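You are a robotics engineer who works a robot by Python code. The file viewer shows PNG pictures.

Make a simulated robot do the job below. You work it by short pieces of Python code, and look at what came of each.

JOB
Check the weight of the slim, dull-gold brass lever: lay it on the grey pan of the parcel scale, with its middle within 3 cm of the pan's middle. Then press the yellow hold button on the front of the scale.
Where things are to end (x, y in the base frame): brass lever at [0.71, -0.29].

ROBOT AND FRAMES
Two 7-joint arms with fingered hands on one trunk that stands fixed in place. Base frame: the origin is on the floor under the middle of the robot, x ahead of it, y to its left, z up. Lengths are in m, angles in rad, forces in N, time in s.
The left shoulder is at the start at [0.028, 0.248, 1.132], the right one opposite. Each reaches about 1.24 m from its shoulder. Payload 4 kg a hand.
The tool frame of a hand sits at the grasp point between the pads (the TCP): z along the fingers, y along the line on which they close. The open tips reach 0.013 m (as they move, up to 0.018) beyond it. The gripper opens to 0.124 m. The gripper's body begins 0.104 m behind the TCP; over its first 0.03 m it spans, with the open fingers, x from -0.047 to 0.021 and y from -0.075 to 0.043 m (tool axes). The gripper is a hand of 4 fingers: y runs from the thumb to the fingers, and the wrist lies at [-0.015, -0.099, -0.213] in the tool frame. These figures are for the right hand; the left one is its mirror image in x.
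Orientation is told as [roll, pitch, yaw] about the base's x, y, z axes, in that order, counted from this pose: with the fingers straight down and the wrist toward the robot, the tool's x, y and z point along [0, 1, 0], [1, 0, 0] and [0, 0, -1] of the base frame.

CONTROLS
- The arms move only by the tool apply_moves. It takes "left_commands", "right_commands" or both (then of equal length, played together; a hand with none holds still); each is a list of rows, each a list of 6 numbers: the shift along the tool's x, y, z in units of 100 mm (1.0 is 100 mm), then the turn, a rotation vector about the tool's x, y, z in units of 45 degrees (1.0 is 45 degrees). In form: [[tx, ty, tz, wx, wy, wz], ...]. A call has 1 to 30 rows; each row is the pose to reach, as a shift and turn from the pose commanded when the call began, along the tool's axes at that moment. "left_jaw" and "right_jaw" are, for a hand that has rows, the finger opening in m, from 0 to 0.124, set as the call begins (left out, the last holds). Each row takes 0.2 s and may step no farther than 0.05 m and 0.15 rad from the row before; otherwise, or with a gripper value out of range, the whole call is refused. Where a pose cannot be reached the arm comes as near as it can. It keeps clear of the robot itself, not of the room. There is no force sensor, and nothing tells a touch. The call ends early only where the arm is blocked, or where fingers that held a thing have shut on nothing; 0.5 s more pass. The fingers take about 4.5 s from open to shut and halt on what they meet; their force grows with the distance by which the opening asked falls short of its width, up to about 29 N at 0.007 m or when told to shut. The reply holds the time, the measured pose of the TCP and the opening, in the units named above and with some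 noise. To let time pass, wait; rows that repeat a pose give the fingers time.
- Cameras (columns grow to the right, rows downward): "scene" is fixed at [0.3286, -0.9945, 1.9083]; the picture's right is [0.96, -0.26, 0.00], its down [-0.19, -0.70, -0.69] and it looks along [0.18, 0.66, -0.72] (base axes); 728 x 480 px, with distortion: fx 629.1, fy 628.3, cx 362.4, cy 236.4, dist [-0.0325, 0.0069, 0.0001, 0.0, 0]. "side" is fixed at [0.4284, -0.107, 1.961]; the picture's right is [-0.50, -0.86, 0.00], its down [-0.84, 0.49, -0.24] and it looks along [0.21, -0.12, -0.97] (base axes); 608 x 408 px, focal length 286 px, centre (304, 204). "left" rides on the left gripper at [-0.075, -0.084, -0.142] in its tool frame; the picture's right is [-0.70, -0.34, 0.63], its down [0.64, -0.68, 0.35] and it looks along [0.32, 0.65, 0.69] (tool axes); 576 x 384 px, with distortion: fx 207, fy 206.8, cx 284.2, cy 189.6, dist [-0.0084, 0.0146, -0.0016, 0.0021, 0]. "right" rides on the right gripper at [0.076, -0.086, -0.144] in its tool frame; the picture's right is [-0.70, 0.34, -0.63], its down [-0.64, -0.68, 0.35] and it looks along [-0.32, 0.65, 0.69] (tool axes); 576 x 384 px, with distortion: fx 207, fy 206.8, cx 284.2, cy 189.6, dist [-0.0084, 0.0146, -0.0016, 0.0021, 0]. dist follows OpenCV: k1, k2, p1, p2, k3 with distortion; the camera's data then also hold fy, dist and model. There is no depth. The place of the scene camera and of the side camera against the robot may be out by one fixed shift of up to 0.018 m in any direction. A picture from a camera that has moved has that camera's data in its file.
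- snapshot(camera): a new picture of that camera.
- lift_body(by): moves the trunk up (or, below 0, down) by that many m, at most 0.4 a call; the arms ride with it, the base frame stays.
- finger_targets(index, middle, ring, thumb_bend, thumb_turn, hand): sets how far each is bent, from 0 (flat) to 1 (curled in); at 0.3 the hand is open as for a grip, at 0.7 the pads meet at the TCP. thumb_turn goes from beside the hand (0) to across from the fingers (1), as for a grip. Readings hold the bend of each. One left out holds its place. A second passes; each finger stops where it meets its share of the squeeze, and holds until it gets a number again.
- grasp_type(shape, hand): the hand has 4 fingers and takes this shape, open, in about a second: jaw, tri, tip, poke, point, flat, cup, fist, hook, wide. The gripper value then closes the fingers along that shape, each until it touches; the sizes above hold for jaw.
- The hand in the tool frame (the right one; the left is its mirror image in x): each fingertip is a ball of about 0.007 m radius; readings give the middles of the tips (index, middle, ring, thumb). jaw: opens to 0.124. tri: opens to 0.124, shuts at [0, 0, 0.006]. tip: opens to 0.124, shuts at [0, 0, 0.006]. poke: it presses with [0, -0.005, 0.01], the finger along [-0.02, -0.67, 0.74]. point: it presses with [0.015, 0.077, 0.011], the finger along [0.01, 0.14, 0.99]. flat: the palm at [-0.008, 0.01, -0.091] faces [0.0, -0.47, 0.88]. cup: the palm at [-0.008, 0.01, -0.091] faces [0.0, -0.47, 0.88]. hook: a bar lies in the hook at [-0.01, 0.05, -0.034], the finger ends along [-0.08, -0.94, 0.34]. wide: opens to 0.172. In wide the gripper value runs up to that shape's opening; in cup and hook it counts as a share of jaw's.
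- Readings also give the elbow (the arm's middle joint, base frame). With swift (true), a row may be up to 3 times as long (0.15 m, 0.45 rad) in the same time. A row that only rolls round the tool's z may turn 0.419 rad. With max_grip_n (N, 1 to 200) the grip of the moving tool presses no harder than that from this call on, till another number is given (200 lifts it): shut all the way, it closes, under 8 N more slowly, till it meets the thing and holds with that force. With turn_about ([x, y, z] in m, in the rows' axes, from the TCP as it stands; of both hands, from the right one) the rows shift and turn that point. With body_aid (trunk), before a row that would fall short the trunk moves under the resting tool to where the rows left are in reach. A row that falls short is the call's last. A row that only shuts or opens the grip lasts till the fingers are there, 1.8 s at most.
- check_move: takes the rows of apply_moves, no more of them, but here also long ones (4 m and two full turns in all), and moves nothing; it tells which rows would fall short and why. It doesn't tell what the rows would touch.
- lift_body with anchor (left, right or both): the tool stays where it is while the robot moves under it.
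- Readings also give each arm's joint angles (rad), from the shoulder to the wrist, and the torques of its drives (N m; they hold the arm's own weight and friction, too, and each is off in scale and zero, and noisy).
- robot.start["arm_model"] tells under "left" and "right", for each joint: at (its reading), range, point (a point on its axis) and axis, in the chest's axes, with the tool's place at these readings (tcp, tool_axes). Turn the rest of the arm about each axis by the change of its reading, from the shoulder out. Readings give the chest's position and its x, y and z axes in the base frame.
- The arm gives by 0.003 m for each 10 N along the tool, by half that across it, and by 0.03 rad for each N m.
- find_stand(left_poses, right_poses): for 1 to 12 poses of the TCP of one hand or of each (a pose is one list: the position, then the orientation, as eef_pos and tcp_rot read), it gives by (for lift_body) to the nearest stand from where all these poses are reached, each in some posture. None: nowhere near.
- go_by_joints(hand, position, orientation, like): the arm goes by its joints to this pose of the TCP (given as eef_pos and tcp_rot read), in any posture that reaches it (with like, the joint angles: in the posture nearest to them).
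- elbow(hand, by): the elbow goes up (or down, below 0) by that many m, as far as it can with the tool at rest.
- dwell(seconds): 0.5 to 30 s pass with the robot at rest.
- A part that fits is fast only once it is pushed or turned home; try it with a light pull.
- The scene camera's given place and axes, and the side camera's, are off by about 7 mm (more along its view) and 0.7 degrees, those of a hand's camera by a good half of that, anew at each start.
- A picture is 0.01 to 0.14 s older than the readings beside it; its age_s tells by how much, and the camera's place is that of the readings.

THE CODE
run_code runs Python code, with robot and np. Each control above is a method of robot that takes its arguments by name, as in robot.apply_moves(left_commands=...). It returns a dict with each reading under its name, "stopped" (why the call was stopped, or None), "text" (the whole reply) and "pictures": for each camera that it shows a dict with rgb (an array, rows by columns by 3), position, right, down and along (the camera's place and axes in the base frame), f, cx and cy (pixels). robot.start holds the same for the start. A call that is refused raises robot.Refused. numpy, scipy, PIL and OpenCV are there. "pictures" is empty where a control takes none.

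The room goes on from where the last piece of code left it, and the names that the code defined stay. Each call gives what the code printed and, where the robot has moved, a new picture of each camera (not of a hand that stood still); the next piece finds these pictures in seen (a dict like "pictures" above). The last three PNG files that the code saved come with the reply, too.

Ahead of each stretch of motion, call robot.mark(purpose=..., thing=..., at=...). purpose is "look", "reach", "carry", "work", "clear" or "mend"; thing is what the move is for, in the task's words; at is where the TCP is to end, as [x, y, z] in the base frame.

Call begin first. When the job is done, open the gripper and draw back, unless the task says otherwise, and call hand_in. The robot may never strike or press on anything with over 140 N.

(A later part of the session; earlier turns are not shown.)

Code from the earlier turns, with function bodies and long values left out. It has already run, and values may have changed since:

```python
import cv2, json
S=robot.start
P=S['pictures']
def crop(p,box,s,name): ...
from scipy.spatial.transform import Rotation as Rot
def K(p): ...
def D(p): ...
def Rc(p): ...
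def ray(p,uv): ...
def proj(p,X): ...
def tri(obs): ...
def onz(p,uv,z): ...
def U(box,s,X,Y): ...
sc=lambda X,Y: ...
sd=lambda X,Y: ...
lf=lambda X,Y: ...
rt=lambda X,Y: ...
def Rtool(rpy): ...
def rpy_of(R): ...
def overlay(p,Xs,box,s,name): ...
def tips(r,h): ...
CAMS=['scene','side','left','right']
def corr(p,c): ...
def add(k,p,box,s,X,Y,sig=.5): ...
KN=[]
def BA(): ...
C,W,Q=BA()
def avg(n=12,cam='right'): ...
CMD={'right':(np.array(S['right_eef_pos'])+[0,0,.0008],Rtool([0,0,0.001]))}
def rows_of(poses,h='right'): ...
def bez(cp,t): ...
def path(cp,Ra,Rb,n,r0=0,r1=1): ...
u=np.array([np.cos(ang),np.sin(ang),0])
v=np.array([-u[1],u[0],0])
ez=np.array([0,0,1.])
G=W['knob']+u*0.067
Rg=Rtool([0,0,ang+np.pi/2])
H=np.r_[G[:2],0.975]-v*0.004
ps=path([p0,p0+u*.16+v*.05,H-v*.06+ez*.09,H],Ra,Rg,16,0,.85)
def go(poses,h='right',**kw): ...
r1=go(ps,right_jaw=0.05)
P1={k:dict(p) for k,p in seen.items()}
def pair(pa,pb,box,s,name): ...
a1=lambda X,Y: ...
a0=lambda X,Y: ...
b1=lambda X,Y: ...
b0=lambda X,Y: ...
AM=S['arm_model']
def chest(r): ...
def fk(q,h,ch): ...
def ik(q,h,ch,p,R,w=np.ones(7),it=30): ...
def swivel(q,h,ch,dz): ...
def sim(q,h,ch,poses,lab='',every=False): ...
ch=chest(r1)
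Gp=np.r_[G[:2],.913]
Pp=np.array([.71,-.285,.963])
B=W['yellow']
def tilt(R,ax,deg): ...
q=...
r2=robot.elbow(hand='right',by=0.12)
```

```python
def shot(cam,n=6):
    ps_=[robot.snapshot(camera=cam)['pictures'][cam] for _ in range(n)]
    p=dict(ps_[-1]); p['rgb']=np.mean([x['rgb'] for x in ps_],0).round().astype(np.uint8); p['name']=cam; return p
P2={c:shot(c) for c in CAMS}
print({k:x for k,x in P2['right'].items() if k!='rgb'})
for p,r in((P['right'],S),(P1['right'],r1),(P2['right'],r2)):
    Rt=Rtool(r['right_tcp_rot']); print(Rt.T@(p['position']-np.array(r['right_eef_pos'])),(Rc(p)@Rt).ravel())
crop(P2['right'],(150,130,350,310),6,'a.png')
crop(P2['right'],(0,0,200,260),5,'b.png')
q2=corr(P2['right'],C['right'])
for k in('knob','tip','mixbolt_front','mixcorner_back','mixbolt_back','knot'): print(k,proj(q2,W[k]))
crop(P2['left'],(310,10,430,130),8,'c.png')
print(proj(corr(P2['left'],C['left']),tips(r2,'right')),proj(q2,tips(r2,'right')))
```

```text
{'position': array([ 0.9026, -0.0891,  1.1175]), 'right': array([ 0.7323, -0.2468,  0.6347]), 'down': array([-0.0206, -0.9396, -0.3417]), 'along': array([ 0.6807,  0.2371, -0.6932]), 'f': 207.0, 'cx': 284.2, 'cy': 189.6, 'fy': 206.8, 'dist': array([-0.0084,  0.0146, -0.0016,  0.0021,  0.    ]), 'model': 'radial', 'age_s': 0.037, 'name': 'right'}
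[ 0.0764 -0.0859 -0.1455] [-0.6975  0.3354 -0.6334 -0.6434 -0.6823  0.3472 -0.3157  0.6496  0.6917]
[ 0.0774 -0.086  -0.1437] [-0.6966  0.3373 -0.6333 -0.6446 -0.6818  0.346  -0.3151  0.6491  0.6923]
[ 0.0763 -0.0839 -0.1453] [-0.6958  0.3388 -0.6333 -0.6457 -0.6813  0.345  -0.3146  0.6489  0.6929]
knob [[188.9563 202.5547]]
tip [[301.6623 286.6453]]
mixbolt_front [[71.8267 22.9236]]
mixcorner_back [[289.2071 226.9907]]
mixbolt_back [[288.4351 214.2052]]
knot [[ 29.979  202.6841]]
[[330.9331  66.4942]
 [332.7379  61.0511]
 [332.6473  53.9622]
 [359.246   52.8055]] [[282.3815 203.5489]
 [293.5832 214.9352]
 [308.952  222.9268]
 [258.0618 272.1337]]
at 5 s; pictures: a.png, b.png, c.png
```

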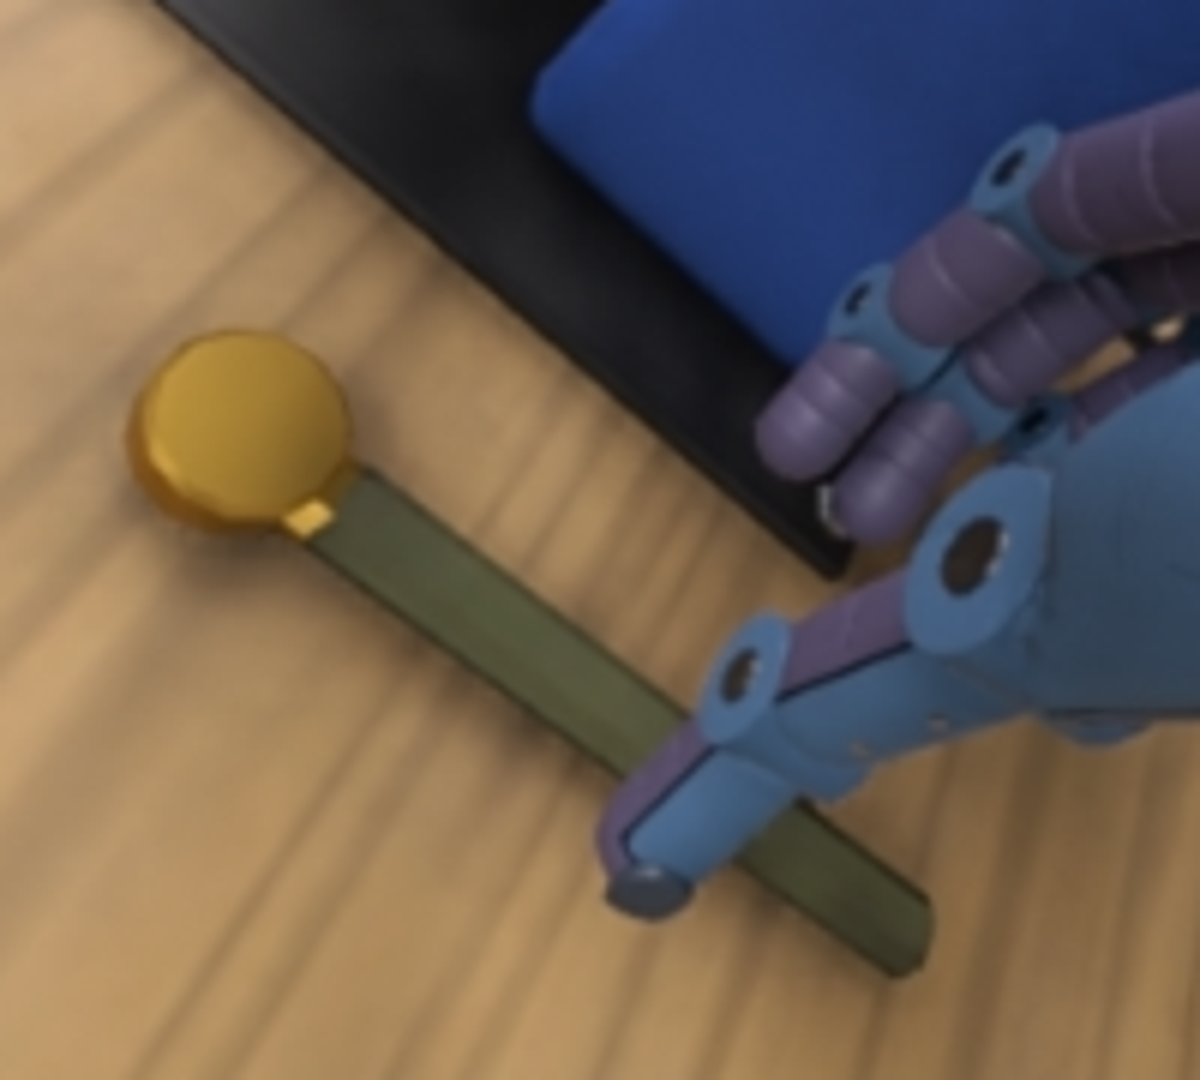

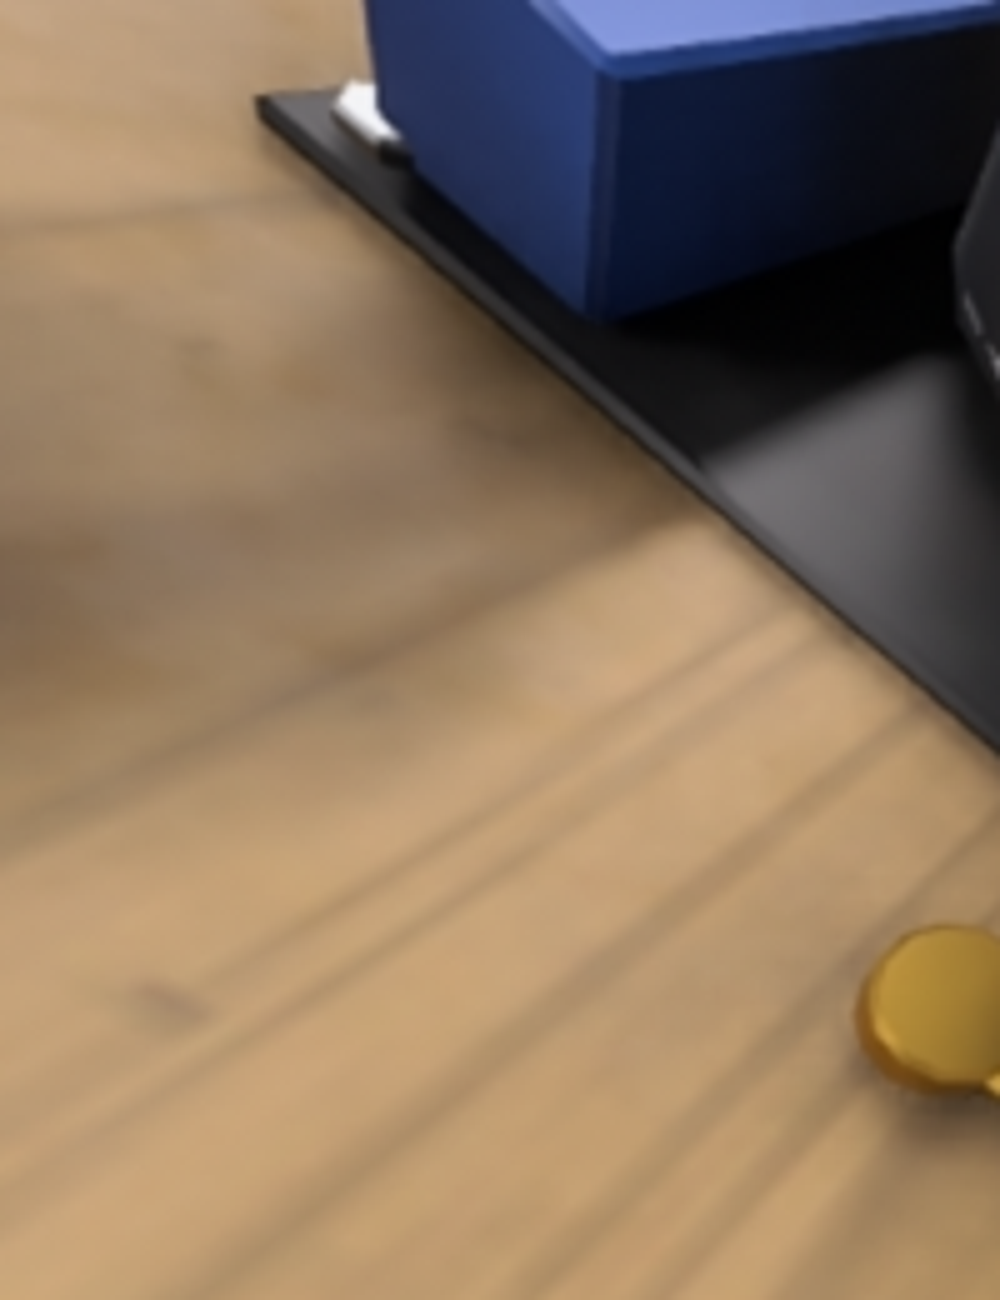

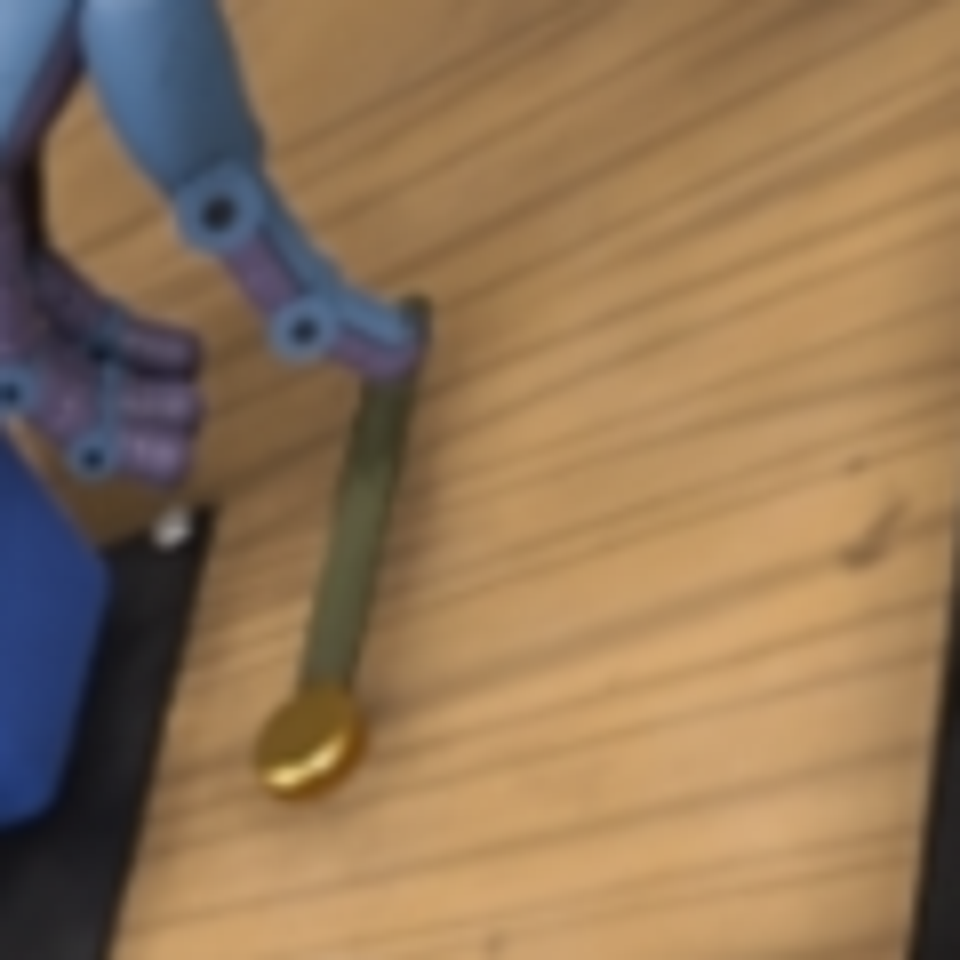

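```python
p=P2['right']
add('knob',p,(150,130),6,240,432,.8); add('tip',p,(150,130),6,900,935,1.5); add('mixcorner_back',p,(150,130),6,837,580,.7)
add('knot',p,(0,0),5,176,1005,1); add('mixbolt_front',p,(0,0),5,375,118,1.5); add('mixcorner_front',p,(0,0),5,255,105,1.2)
add('mixcorner_front',P['side'],(130,95),7,411,747);add('mixcorner_front',P['left'],(290,20),5,112,779);add('mixcorner_front',P['right'],(140,60),4,143,70)
p=P1['right']
add('knob',p,(150,130),6,224,434,.8); add('tip',p,(150,130),6,878,928,1.5); add('mixcorner_back',p,(150,130),6,816,581,.7); add('mixbolt_back',p,(150,130),6,815,508,1)
T2=tips(r2,'right')
for X,a in zip(T2[:2],[(797,438),(872,500)]): KN.append((X,P2['right'],U((150,130),6,*a),1.5))
for X,a in zip(T2,[(168,455),(178,405),(176,352),(392,345)]): KN.append((X,P2['left'],U((310,10),8,*a),1))
C,W,Q=BA()
q2=Q[id(P2['right'])]
c6=lambda X,Y:U((150,130),6,X,Y)
d=W['tip']-W['knob']; print(np.degrees(np.arctan2(d[1],d[0])))
for z in(.900,.904,.908,.912):
    print(z,[(round(onz(q2,c6(*a),z)@u,4),round(onz(q2,c6(*a),z)@v,4)) for a in[(372,467),(685,718),(928,900),(308,545),(622,779),(895,978),(127,440),(354,430),(235,329),(235,535)]])
```

```text
cost 21.569608130889144 n 116
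scene [ 0.0028  0.0035  0.0052 -0.0031 -0.0087 -0.0034]
side [ 0.0001  0.0002  0.0054  0.0013 -0.0016 -0.0026]
left [ 0.0015  0.002  -0.0119  0.003  -0.0004 -0.0002]
right [-0.0051  0.0026  0.007   0.0092  0.0033  0.0046]
can              [0.8032 0.0481 0.9857] [0.003  0.0008 0.0033] [0.2, 0.2, 0.1]
green            [0.9207 0.1722 0.9294] [0.0064 0.0033 0.0067] [0.3, 0.1, 0.2]
knob             [ 0.9701 -0.0319  0.9072] [0.0016 0.0009 0.0023] [0.3, 0.2, 0.1, 0.3, 0.4, 0.5]
knot             [ 0.8741 -0.0223  0.8971] [0.0013 0.0008 0.0017] [0.3, 0.3, 0.1, 0.4, 0.3]
mixbolt_back     [ 1.095  -0.0567  0.9061] [0.0024 0.0011 0.0023] [0.3, 0.1, 0.1, 0.2, 0.4]
mixbolt_front    [0.8963 0.1388 0.907 ] [0.0013 0.0011 0.0018] [0.4, 0.2, 0.2, 0.2, 0.2]
mixcorner_back   [ 1.0956 -0.073   0.9005] [0.0023 0.001  0.0023] [0.1, 0.1, 0.4, 0.6, 0.3, 0.3]
mixcorner_front  [0.8824 0.1375 0.9009] [0.0013 0.0011 0.0019] [0.5, 0.3, 0.7, 0.6]
pan_BL           [ 0.9537 -0.2537  0.9413] [0.0026 0.0022 0.0034] [0.1, 0.2]
pan_BR           [ 0.6826 -0.5286  0.9495] [0.0031 0.0034 0.0058] [0.1, 0.8]
pan_FL           [ 0.7468 -0.0551  0.9481] [0.0013 0.0009 0.0018] [0.0, 0.1, 0.2]
pan_FR           [ 0.4777 -0.3228  0.9507] [0.0023 0.0036 0.0054] [0.0, 0.4]
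plate_BR         [ 0.6815 -0.5567  0.9017] [0.003  0.0031 0.0052] [0.0, 0.2]
plate_FL         [0.7096 0.0091 0.9047] [0.0026 0.0009 0.0062] [0.2, 0.0, 0.0]
red              [0.9395 0.0314 1.1268] [0.0037 0.0021 0.0026] [0.3, 0.8, 0.4, 0.1]
scalebolt        [ 0.7104 -0.0065  0.9083] [0.0013 0.0009 0.0023] [0.0, 0.1, 0.1, 0.2]
scalebolt_BR     [ 0.6803 -0.5418  0.9117] [0.0032 0.0034 0.006 ] [0.0, 0.0]
scalebolt_FR     [ 0.4284 -0.2877  0.91  ] [0.0023 0.0029 0.0044] [0.0, 0.1]
tip              [ 1.0866 -0.1465  0.9042] [0.0026 0.0013 0.0026] [0.3, 0.3, 0.3, 0.5, 0.8, 1.3]
yellow           [ 0.4872 -0.222   0.9294] [0.0027 0.0031 0.0059] [0.1, 0.0]
known [[-0.4, -0.9], [-0.0, -0.3], [-0.0, -0.2], [0.6, -0.3], [-0.1, -1.1], [-0.0, -0.1], [-0.4, 0.9], [0.7, 0.3], [0.9, 1.3], [-0.3, 1.0], [-0.5, -0.0], [0.7, -0.2], [-0.7, 0.8], [-0.2, -0.3], [0.3, 0.5], [0.5, 0.0], [0.1, -0.2]]
-44.52926419926909
0.9 [(np.float64(0.7357), np.float64(0.6698)), (np.float64(0.8132), np.float64(0.6678)), (np.float64(0.8848), np.float64(0.6681)), (np.float64(0.7351), np.float64(0.6516)), (np.float64(0.8066), np.float64(0.6506)), (np.float64(0.8822), np.float64(0.6502)), (np.float64(0.7029), np.float64(0.6482)), (np.float64(0.7293), np.float64(0.6733)), (np.float64(0.7032), np.float64(0.6746)), (np.float64(0.7249), np.float64(0.6459))]
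0.904 [(np.float64(0.7351), np.float64(0.6678)), (np.float64(0.8111), np.float64(0.6659)), (np.float64(0.8814), np.float64(0.6662)), (np.float64(0.7345), np.float64(0.6501)), (np.float64(0.8047), np.float64(0.6491)), (np.float64(0.8788), np.float64(0.6486)), (np.float64(0.703), np.float64(0.6467)), (np.float64(0.7289), np.float64(0.6713)), (np.float64(0.7033), np.float64(0.6725)), (np.float64(0.7245), np.float64(0.6444))]
0.908 [(np.float64(0.7346), np.float64(0.6659)), (np.float64(0.809), np.float64(0.664)), (np.float64(0.8779), np.float64(0.6644)), (np.float64(0.734), np.float64(0.6485)), (np.float64(0.8028), np.float64(0.6475)), (np.float64(0.8754), np.float64(0.6471)), (np.float64(0.703), np.float64(0.6452)), (np.float64(0.7284), np.float64(0.6693)), (np.float64(0.7034), np.float64(0.6705)), (np.float64(0.7242), np.float64(0.643))]
0.912 [(np.float64(0.734), np.float64(0.664)), (np.float64(0.807), np.float64(0.6621)), (np.float64(0.8745), np.float64(0.6625)), (np.float64(0.7334), np.float64(0.6469)), (np.float64(0.8008), np.float64(0.646)), (np.float64(0.8721), np.float64(0.6455)), (np.float64(0.7031), np.float64(0.6437)), (np.float64(0.728), np.float64(0.6673)), (np.float64(0.7034), np.float64(0.6685)), (np.float64(0.7238), np.float64(0.6415))]
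at 5 s; pictures: none, as the robot has not moved
```

```python
CMD['right']=(np.array([1.0154,-0.0840,0.9725]),Rtool([-0.003,0.001,0.791]))
Gp=u*0.781+v*0.657+ez*0.9122; print(Gp)
robot.mark(purpose='reach',thing='brass lever',at=[float(x) for x in Gp])
p0,Ra=CMD['right']
r3=go(path([p0,Gp+ez*.03,Gp],Ra,Rg,6),right_jaw=0.034)
P3={c:shot(c) for c in('right','left')}
crop(P3['right'],(170,130,370,310),6,'a.png'); crop(P3['left'],(310,20,410,120),9,'b.png')
```

```text
[ 1.0176 -0.0787  0.9122]
clock: 6.9
left_eef_pos: [0.6602, 0.1272, 1.1189]
left_tcp_rot: [-0.001, 0.003, 0.001]
left_opening: 0.1237
left_shape: jaw
left_bend: [0.3, 0.3, 0.3, 0.3, 0.98]
left_fingertips: [[-0.0082, 0.0691, 0.0061], [0.009, 0.0689, 0.0039], [0.0263, 0.0701, 0.0001], [0.0001, -0.0694, 0.0012]]
left_joint angles: [1.391, 0.579, -0.789, 2.07, 0.955, -2.009, 1.045]
left_joint torques: [42.3, 1.84, 12.81, 1.9, -0.66, 0.21, -0.08]
left_elbow: [0.4673, 0.5128, 1.0428]
right_eef_pos: [1.0191, -0.0758, 0.9134]
right_tcp_rot: [-0.001, 0.003, 0.8]
right_opening: 0.0356
right_shape: jaw
right_bend: [0.59, 0.59, 0.59, 0.58, 1.0]
right_fingertips: [[0.0087, 0.0233, 0.0045], [-0.0095, 0.0255, 0.005], [-0.0245, 0.0247, 0.0003], [-0.0003, -0.025, 0.0076]]
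right_joint angles: [1.758, 0.328, -1.81, 0.913, 1.962, -0.843, -0.318]
right_joint torques: [53.94, 0.32, 15.8, 0.27, 0.65, 0.29, -0.22]
right_elbow: [0.5281, -0.3831, 1.1768]
right joints allow a turn about the tool's z of: [2.269, -0.698]
trunk travel left (down, up): [-0.291, 0.186]
chest position: [-0.0043, 0.0004, 1.135]
chest axes: [[0.996, -0.0001, -0.0899], [0.0, 1.0, -0.0006], [0.0899, 0.0006, 0.996]]
cmd [ 1.0176 -0.0787  0.9122] [0.     0.     0.7942] stopped None
at 7 s; pictures: scene, right, side, a.png, b.png
```

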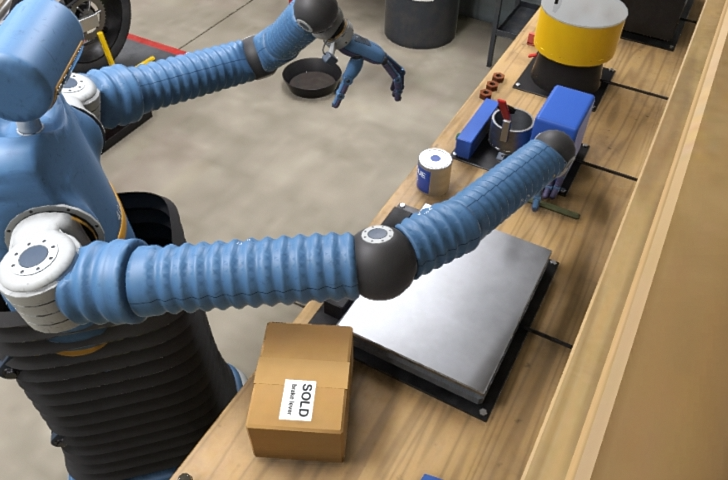

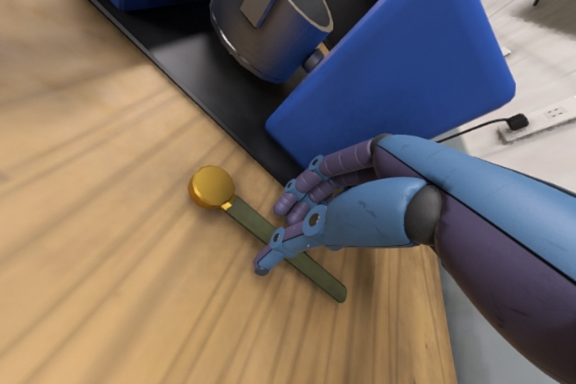

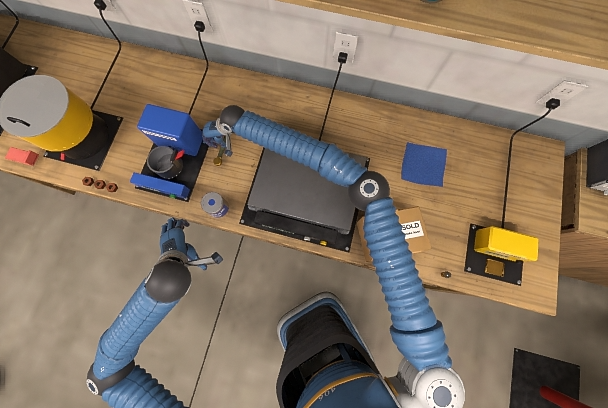

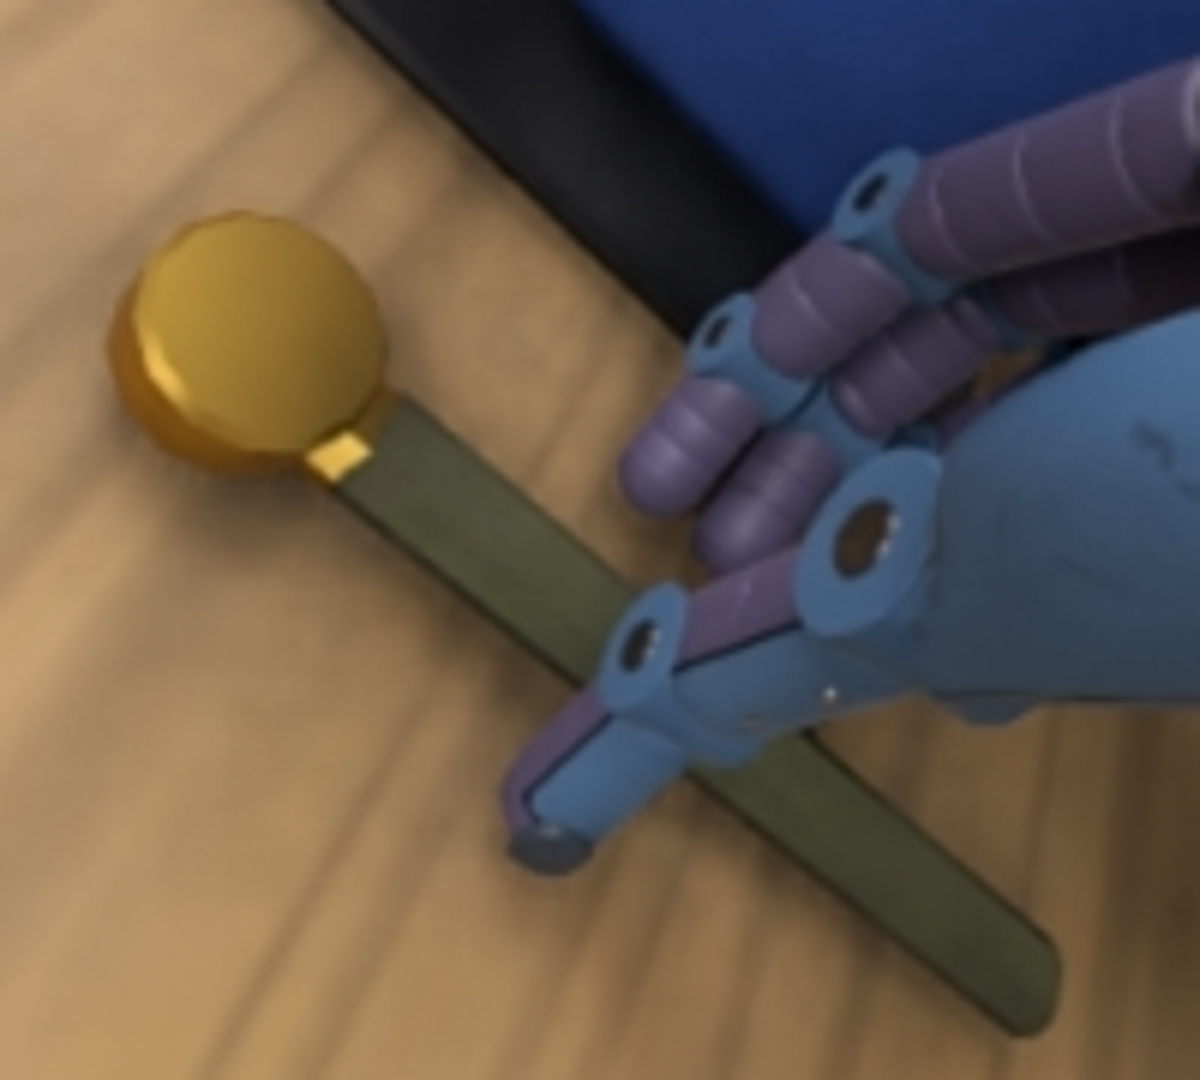

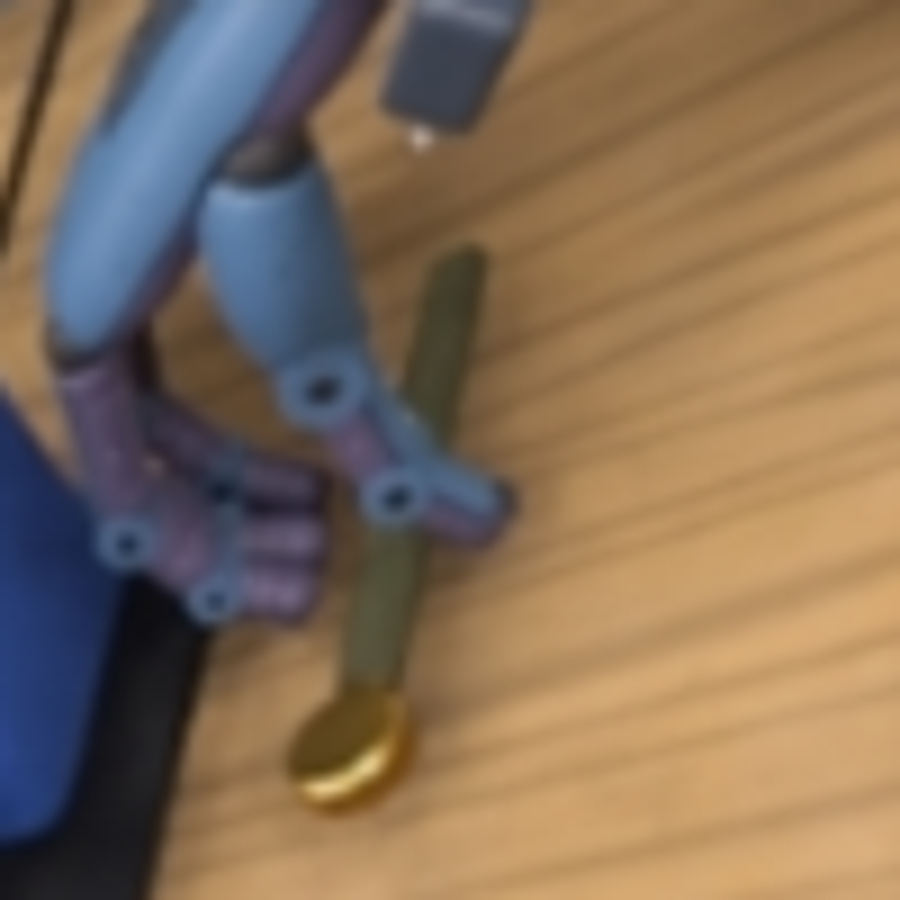

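```python
p=P3['right']
add('knob',p,(170,130),6,249,342,.8); add('tip',p,(170,130),6,1025,985,1.5)
add('neck',p,(170,130),6,339,456,.5); add('neck',P2['right'],(150,130),6,310,518,.5); add('neck',P1['right'],(150,130),6,294,518,.5); add('neck',P['scene'],(400,130),5,583,329,.7)
T3=tips(r3,'right')
for X,a in zip(T3[:2],[(662,472),(738,533)]): KN.append((X,p,U((170,130),6,*a),1.5))
for X,a in zip(T3,[(290,592),(300,540),(300,485),(483,512)]): KN.append((X,P3['left'],U((310,20),9,*a),1))
C,W,Q=BA()
Rt=Rtool(r3['right_tcp_rot'])
tc=p['position']-Rt@np.array([.0767,-.0853,-.1448]); print(tc,r3['right_eef_pos'])
for k in('knob','neck','tip'): print(k,Rt.T@(W[k]-(tc+r3['right_eef_pos'])/2))
```

```text
cost 23.32735548226627 n 137
scene [ 0.003   0.0036  0.0062 -0.0033 -0.0085 -0.0032]
side [-0.      0.0001  0.006   0.0014 -0.0015 -0.0025]
left [ 0.0015  0.002  -0.0118  0.0034 -0.0001 -0.0003]
right [-0.0054  0.0027  0.0072  0.0085  0.0033  0.0042]
can              [0.8032 0.0482 0.9857] [0.0029 0.0008 0.0033] [0.2, 0.1, 0.1]
green            [0.9204 0.1722 0.9296] [0.0064 0.0033 0.0066] [0.3, 0.1, 0.2]
knob             [ 0.9698 -0.0316  0.9075] [0.0015 0.0008 0.0022] [0.4, 0.2, 0.1, 0.3, 0.4, 0.1, 0.3]
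knot             [ 0.8739 -0.0221  0.8973] [0.0012 0.0008 0.0016] [0.3, 0.3, 0.1, 0.4, 0.4]
mixbolt_back     [ 1.0947 -0.0565  0.9063] [0.0023 0.001  0.0022] [0.3, 0.1, 0.1, 0.2, 0.5]
mixbolt_front    [0.8961 0.1388 0.9072] [0.0013 0.001  0.0018] [0.4, 0.2, 0.2, 0.2, 0.2]
mixcorner_back   [ 1.0953 -0.0727  0.9007] [0.0022 0.0009 0.0022] [0.1, 0.1, 0.4, 0.7, 0.2, 0.3]
mixcorner_front  [0.8822 0.1376 0.9011] [0.0012 0.0011 0.0018] [0.5, 0.3, 0.7, 0.6]
neck             [ 0.9788 -0.0469  0.9077] [0.0018 0.0009 0.0032] [0.1, 0.2, 0.2, 0.1]
pan_BL           [ 0.9535 -0.2533  0.9414] [0.0025 0.0021 0.0034] [0.1, 0.2]
pan_BR           [ 0.6827 -0.5281  0.9495] [0.0031 0.0033 0.0057] [0.1, 0.8]
pan_FL           [ 0.7467 -0.0549  0.9482] [0.0013 0.0008 0.0018] [0.0, 0.1, 0.2]
pan_FR           [ 0.4779 -0.3225  0.9508] [0.0023 0.0036 0.0054] [0.0, 0.4]
plate_BR         [ 0.6816 -0.5562  0.9018] [0.003  0.003  0.0051] [0.0, 0.2]
plate_FL         [0.7095 0.0093 0.9048] [0.0026 0.0009 0.0061] [0.2, 0.0, 0.0]
red              [0.9392 0.0315 1.1268] [0.0037 0.0021 0.0026] [0.4, 0.8, 0.4, 0.0]
scalebolt        [ 0.7103 -0.0063  0.9085] [0.0012 0.0009 0.0022] [0.0, 0.1, 0.1, 0.2]
scalebolt_BR     [ 0.6803 -0.5413  0.9118] [0.0031 0.0033 0.006 ] [0.0, 0.0]
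scalebolt_FR     [ 0.4286 -0.2874  0.9101] [0.0022 0.0028 0.0044] [0.0, 0.1]
tip              [ 1.0862 -0.1462  0.9045] [0.0025 0.0011 0.0023] [0.4, 0.3, 0.3, 0.4, 0.9, 1.3, 0.2]
yellow           [ 0.4873 -0.2218  0.9295] [0.0027 0.0031 0.0059] [0.1, 0.0]
known [[-0.3, -0.9], [0.2, -0.3], [0.2, -0.2], [0.6, -0.4], [-0.1, -1.1], [0.0, -0.1], [-0.3, 0.8], [0.8, 0.1], [1.1, 1.1], [-0.2, 1.0], [-0.5, 0.0], [1.0, 0.1], [-0.4, 1.1], [-0.2, -0.4], [0.4, 0.4], [0.5, -0.0], [0.1, -0.3], [-1.2, -0.3], [0.1, -0.2], [0.4, 0.1], [-0.1, 0.4], [0.4, 0.2], [-0.7, -0.1]]
[ 1.0192 -0.076   0.914 ] [1.0191, -0.0758, 0.9134]
knob [ 0.0662 -0.0026  0.0062]
neck [ 0.0491 -0.0073  0.006 ]
tip [-0.0971 -0.0036  0.0093]
at 7 s; pictures: none, as the robot has not moved
```

```python
Gq=Gp-v*0.0025-ez*0.001
r4=go([(Gq,Rg)]*5,right_jaw=0.0)
P4={c:shot(c) for c in('right','left')}
crop(P4['right'],(170,130,370,310),5,'a.png'); crop(P4['left'],(310,20,410,120),7,'b.png')
```

```text
clock: 8.4
left_eef_pos: [0.6601, 0.1277, 1.1199]
left_tcp_rot: [-0.001, 0.003, 0.001]
left_opening: 0.1237
left_shape: jaw
left_bend: [0.3, 0.3, 0.3, 0.3, 0.98]
left_fingertips: [[-0.0082, 0.0691, 0.0061], [0.009, 0.0689, 0.0039], [0.0263, 0.0701, 0.0001], [0.0001, -0.0694, 0.0012]]
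left_joint angles: [1.391, 0.579, -0.791, 2.07, 0.955, -2.009, 1.045]
left_joint torques: [40.66, 1.11, 10.92, 1.33, -0.69, 0.44, -0.28]
left_elbow: [0.4673, 0.5128, 1.0428]
right_eef_pos: [1.0165, -0.0794, 0.9125]
right_tcp_rot: [0.003, -0.002, 0.8]
right_opening: 0.0133
right_shape: jaw
right_bend: [0.67, 0.67, 0.67, 0.65, 1.0]
right_fingertips: [[0.0078, 0.012, 0.0037], [-0.0086, 0.0118, 0.0038], [-0.0256, 0.0111, 0.0011], [-0.0019, -0.0147, 0.0065]]
right_joint angles: [1.756, 0.339, -1.806, 0.925, 1.96, -0.84, -0.316]
right_joint torques: [53.84, 0.21, 14.93, 0.06, 0.66, 0.53, -0.16]
right_elbow: [0.5297, -0.3861, 1.178]
right joints allow a turn about the tool's z of: [2.269, -0.698]
trunk travel left (down, up): [-0.291, 0.186]
chest position: [-0.0057, 0.0004, 1.1353]
chest axes: [[0.996, -0.0001, -0.0894], [0.0001, 1.0, -0.0005], [0.0894, 0.0005, 0.996]]
cmd [ 1.0158 -0.0805  0.9112] [0.     0.     0.7942] stopped None
at 8 s; pictures: scene, right, side, a.png, b.png
```

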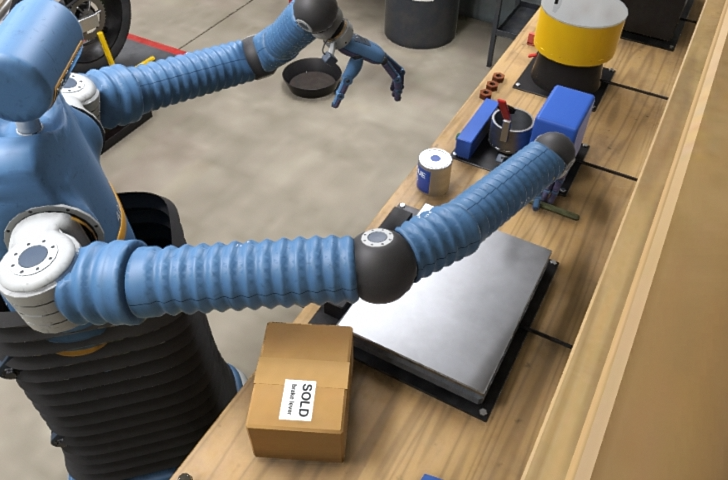

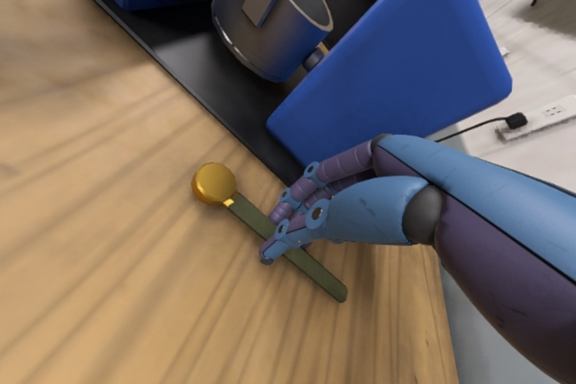

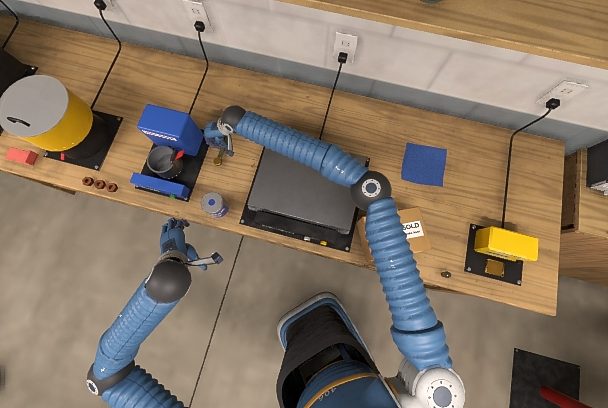

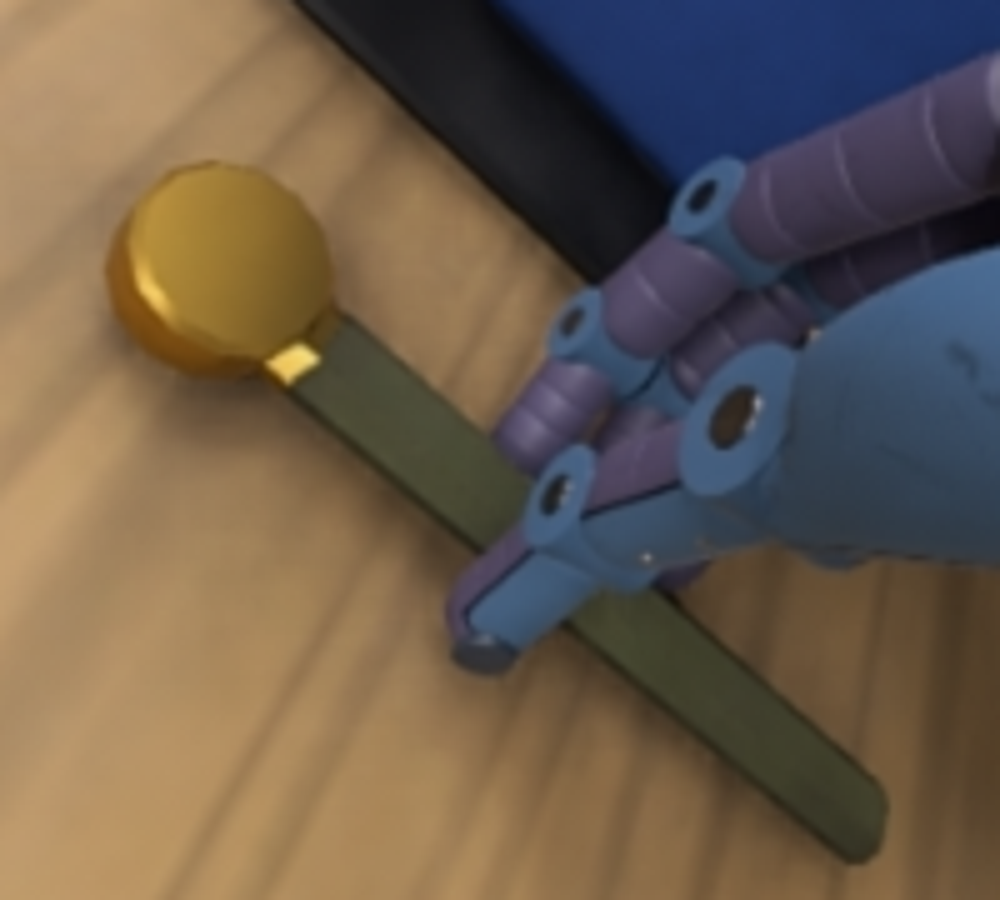

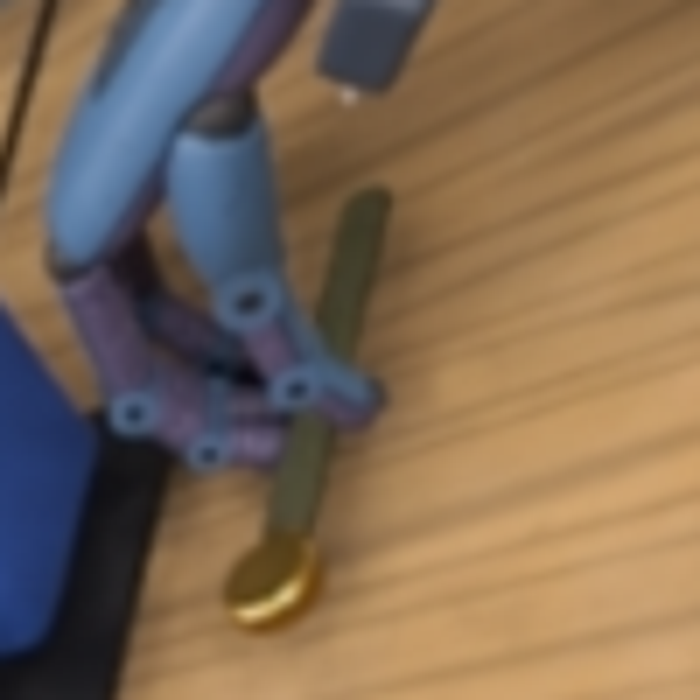

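```python
PM=np.array([0.713,-0.290,0]); Pp=PM-u*0.006+ez*0.9625
robot.mark(purpose='carry',thing='brass lever',at=[float(x) for x in Pp])
L1=Gq+ez*.035-v*.003
r5=go(path([Gq,Gq+ez*.02,L1],Rg,Rg,4))
P5={c:shot(c) for c in('right','left')}
pair(P4['right'],P5['right'],(170,130,370,330),4,'a.png'); pair(P4['left'],P5['left'],(310,20,410,120),7,'b.png')
```

```text
clock: 10.4
left_eef_pos: [0.6603, 0.1277, 1.1198]
left_tcp_rot: [-0.001, 0.003, 0.001]
left_opening: 0.1237
left_shape: jaw
left_bend: [0.3, 0.3, 0.3, 0.3, 0.98]
left_fingertips: [[-0.0082, 0.0691, 0.0061], [0.009, 0.0689, 0.0039], [0.0263, 0.0701, 0.0001], [0.0001, -0.0694, 0.0012]]
left_joint angles: [1.393, 0.579, -0.789, 2.07, 0.956, -2.011, 1.045]
left_joint torques: [41.67, 2.37, 13.04, 2.27, -0.73, 0.67, 0.03]
left_elbow: [0.4673, 0.5128, 1.0428]
right_eef_pos: [1.012, -0.0809, 0.9505]
right_tcp_rot: [0.003, -0.004, 0.8]
right_opening: 0.0125
right_shape: jaw
right_bend: [0.66, 0.66, 0.69, 0.65, 1.0]
right_fingertips: [[0.0091, 0.0128, 0.0061], [-0.0098, 0.0125, 0.0043], [-0.0253, 0.0093, -0.0001], [0.0002, -0.0134, 0.0081]]
right_joint angles: [1.803, 0.349, -1.813, 0.946, 1.976, -0.866, -0.3]
right_joint torques: [57.41, 0.03, 17.57, -1.29, 0.78, 0.54, -0.23]
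right_elbow: [0.5245, -0.3944, 1.1946]
right joints allow a turn about the tool's z of: [2.269, -0.698]
trunk travel left (down, up): [-0.291, 0.186]
chest position: [-0.0041, 0.0006, 1.1343]
chest axes: [[0.9959, 0.0, -0.0908], [0.0, 1.0, -0.0004], [0.0908, 0.0004, 0.9959]]
cmd [ 1.0137 -0.0827  0.9462] [0.     0.     0.7942] stopped None
at 10 s; pictures: scene, right, side, a.png, b.png
```

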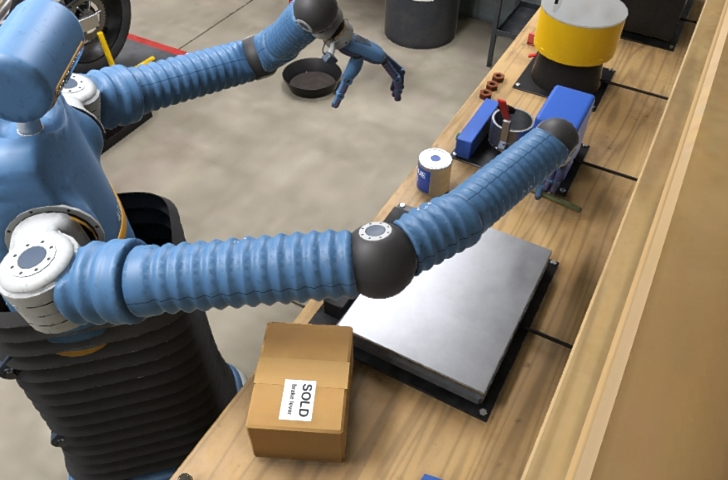

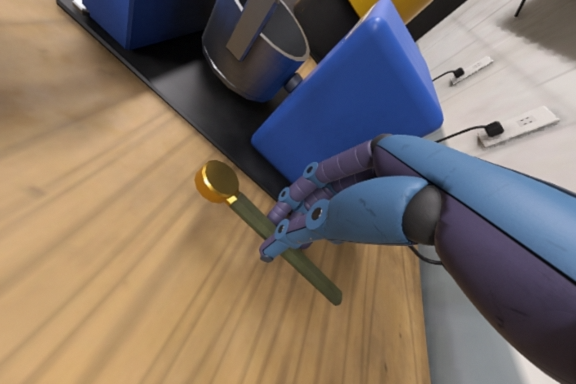

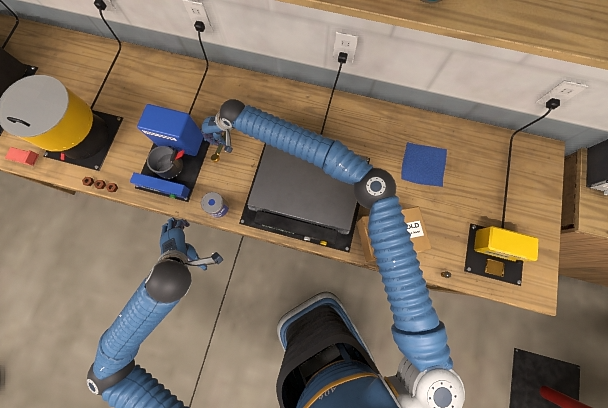

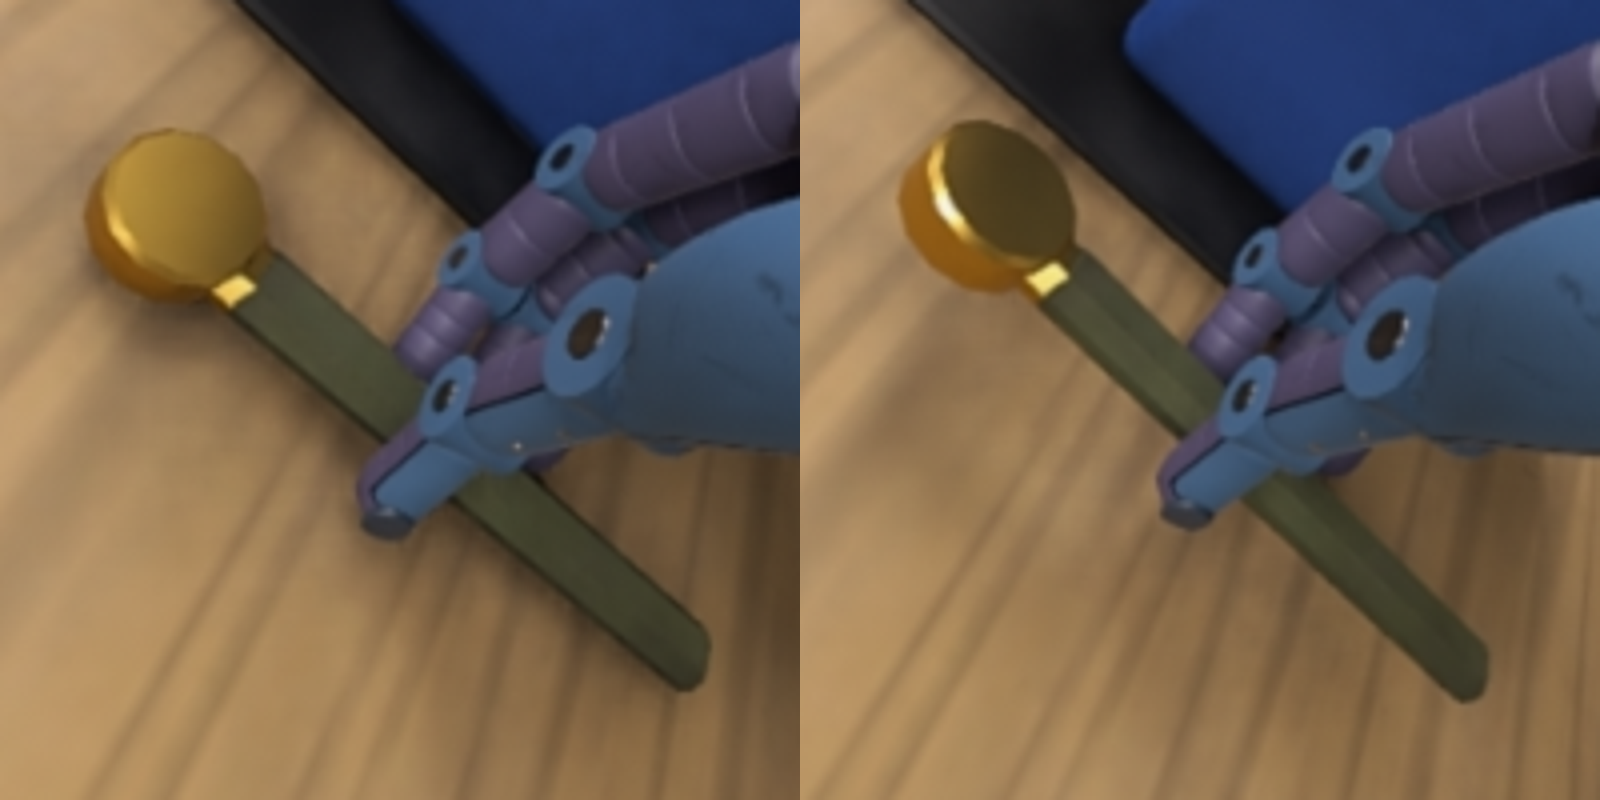

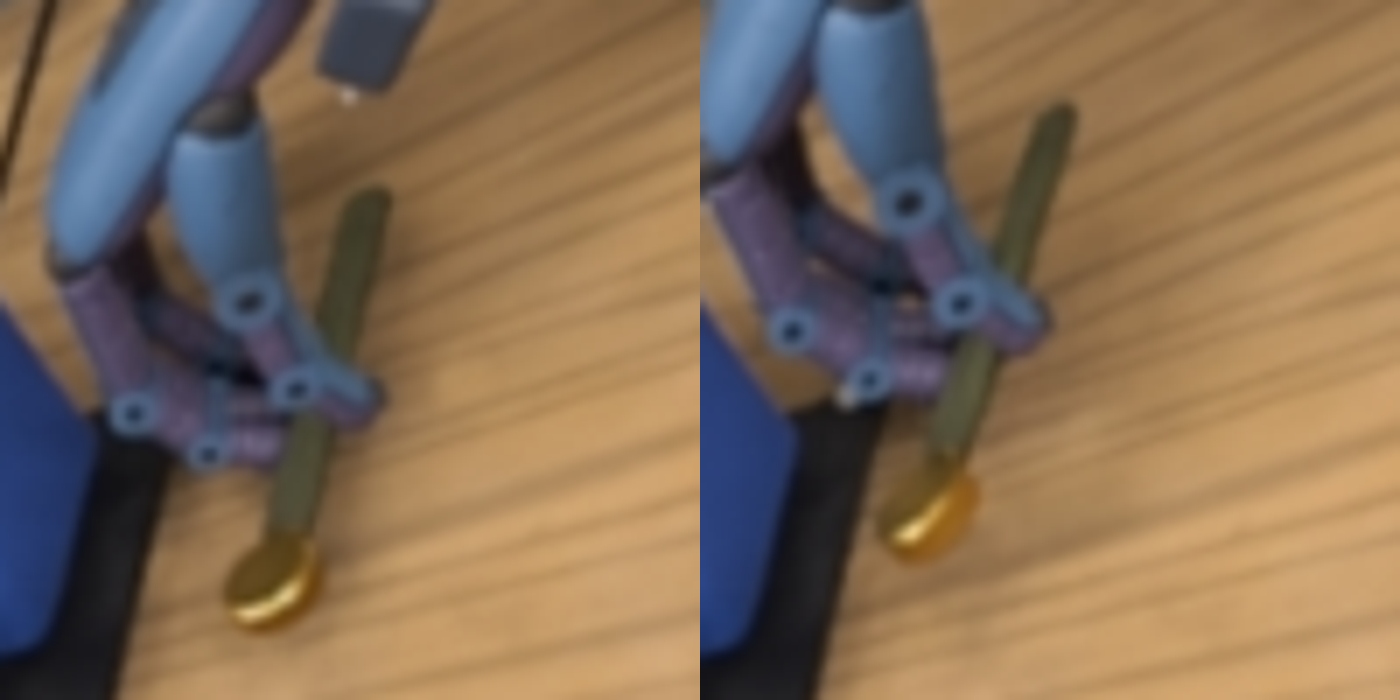

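```python
pchk=shot('right',3)
dif=np.abs(pchk['rgb'].astype(float)-P5['right']['rgb'])[150:310,190:350].mean(2)
print('changed px',(cv2.blur(dif,(3,3))>20).sum())
Ph=np.r_[Pp[:2],0.982]
ps=path([L1,L1+ez*.075-v*.02,Ph+np.array([.12,.08,.02]),Ph+ez*.025,Ph],Rg,Rg,15)
for p,R in ps: print(round(p@u,3),round(p@v,3),round(p[2],3))
sim(r5['right_joint angles'],'right',chest(r5),ps)
assert min(p[2] for p,R in ps if .33<p@v<.53)>0.992
r6=go(ps)
P6={c:shot(c,4) for c in CAMS}
pair(P5['right'],P6['right'],(170,130,370,330),4,'a.png'); crop(P6['scene'],(320,190,570,420),4,'b.png')
```

```text
changed px 0
0.781 0.647 0.956
0.779 0.637 0.969
0.776 0.618 0.98
0.771 0.593 0.989
0.764 0.564 0.995
0.757 0.531 1.0
0.75 0.496 1.002
0.742 0.461 1.003
0.734 0.426 1.003
0.727 0.393 1.002
0.721 0.362 1.001
0.715 0.336 0.998
0.711 0.315 0.995
0.707 0.299 0.99
0.706 0.293 0.982
 [ 2.08  1.07 -1.98  1.92  1.74 -0.83  0.01] elbow [ 0.292 -0.686  1.235] wrist [ 0.65  -0.367  1.195] min z 1.196 err 0.0
clock: 14.4
left_eef_pos: [0.6611, 0.1251, 1.118]
left_tcp_rot: [0.001, 0.003, 0.001]
left_opening: 0.1237
left_shape: jaw
left_bend: [0.3, 0.3, 0.3, 0.3, 0.98]
left_fingertips: [[-0.0082, 0.0691, 0.0061], [0.009, 0.0689, 0.0039], [0.0263, 0.0701, 0.0001], [0.0001, -0.0694, 0.0012]]
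left_joint angles: [1.395, 0.581, -0.792, 2.066, 0.958, -2.005, 1.045]
left_joint torques: [41.4, 4.58, 12.61, 1.4, -0.73, 0.35, -0.14]
left_elbow: [0.4692, 0.5119, 1.0416]
right_eef_pos: [0.7101, -0.2865, 0.985]
right_tcp_rot: [0.005, -0.004, 0.798]
right_opening: 0.0117
right_shape: jaw
right_bend: [0.66, 0.67, 0.69, 0.66, 1.0]
right_fingertips: [[0.0056, 0.0126, 0.0051], [-0.0098, 0.0125, 0.0043], [-0.0262, 0.0084, 0.0013], [-0.0024, -0.0139, 0.0064]]
right_joint angles: [2.077, 1.07, -1.957, 1.922, 1.747, -0.841, 0.01]
right_joint torques: [34.92, -10.65, 20.31, -0.36, 0.67, 0.75, -0.15]
right_elbow: [0.2876, -0.6871, 1.2328]
right joints allow a turn about the tool's z of: [3.142, -2.967]
trunk travel left (down, up): [-0.291, 0.186]
chest position: [-0.0064, -0.001, 1.1335]
chest axes: [[0.996, 0.0, -0.0897], [0.0001, 1.0, 0.0016], [0.0897, -0.0016, 0.996]]
cmd [ 0.7087 -0.2858  0.982 ] [0.     0.     0.7942] stopped None
at 14 s; pictures: scene, right, side, a.png, b.png
```

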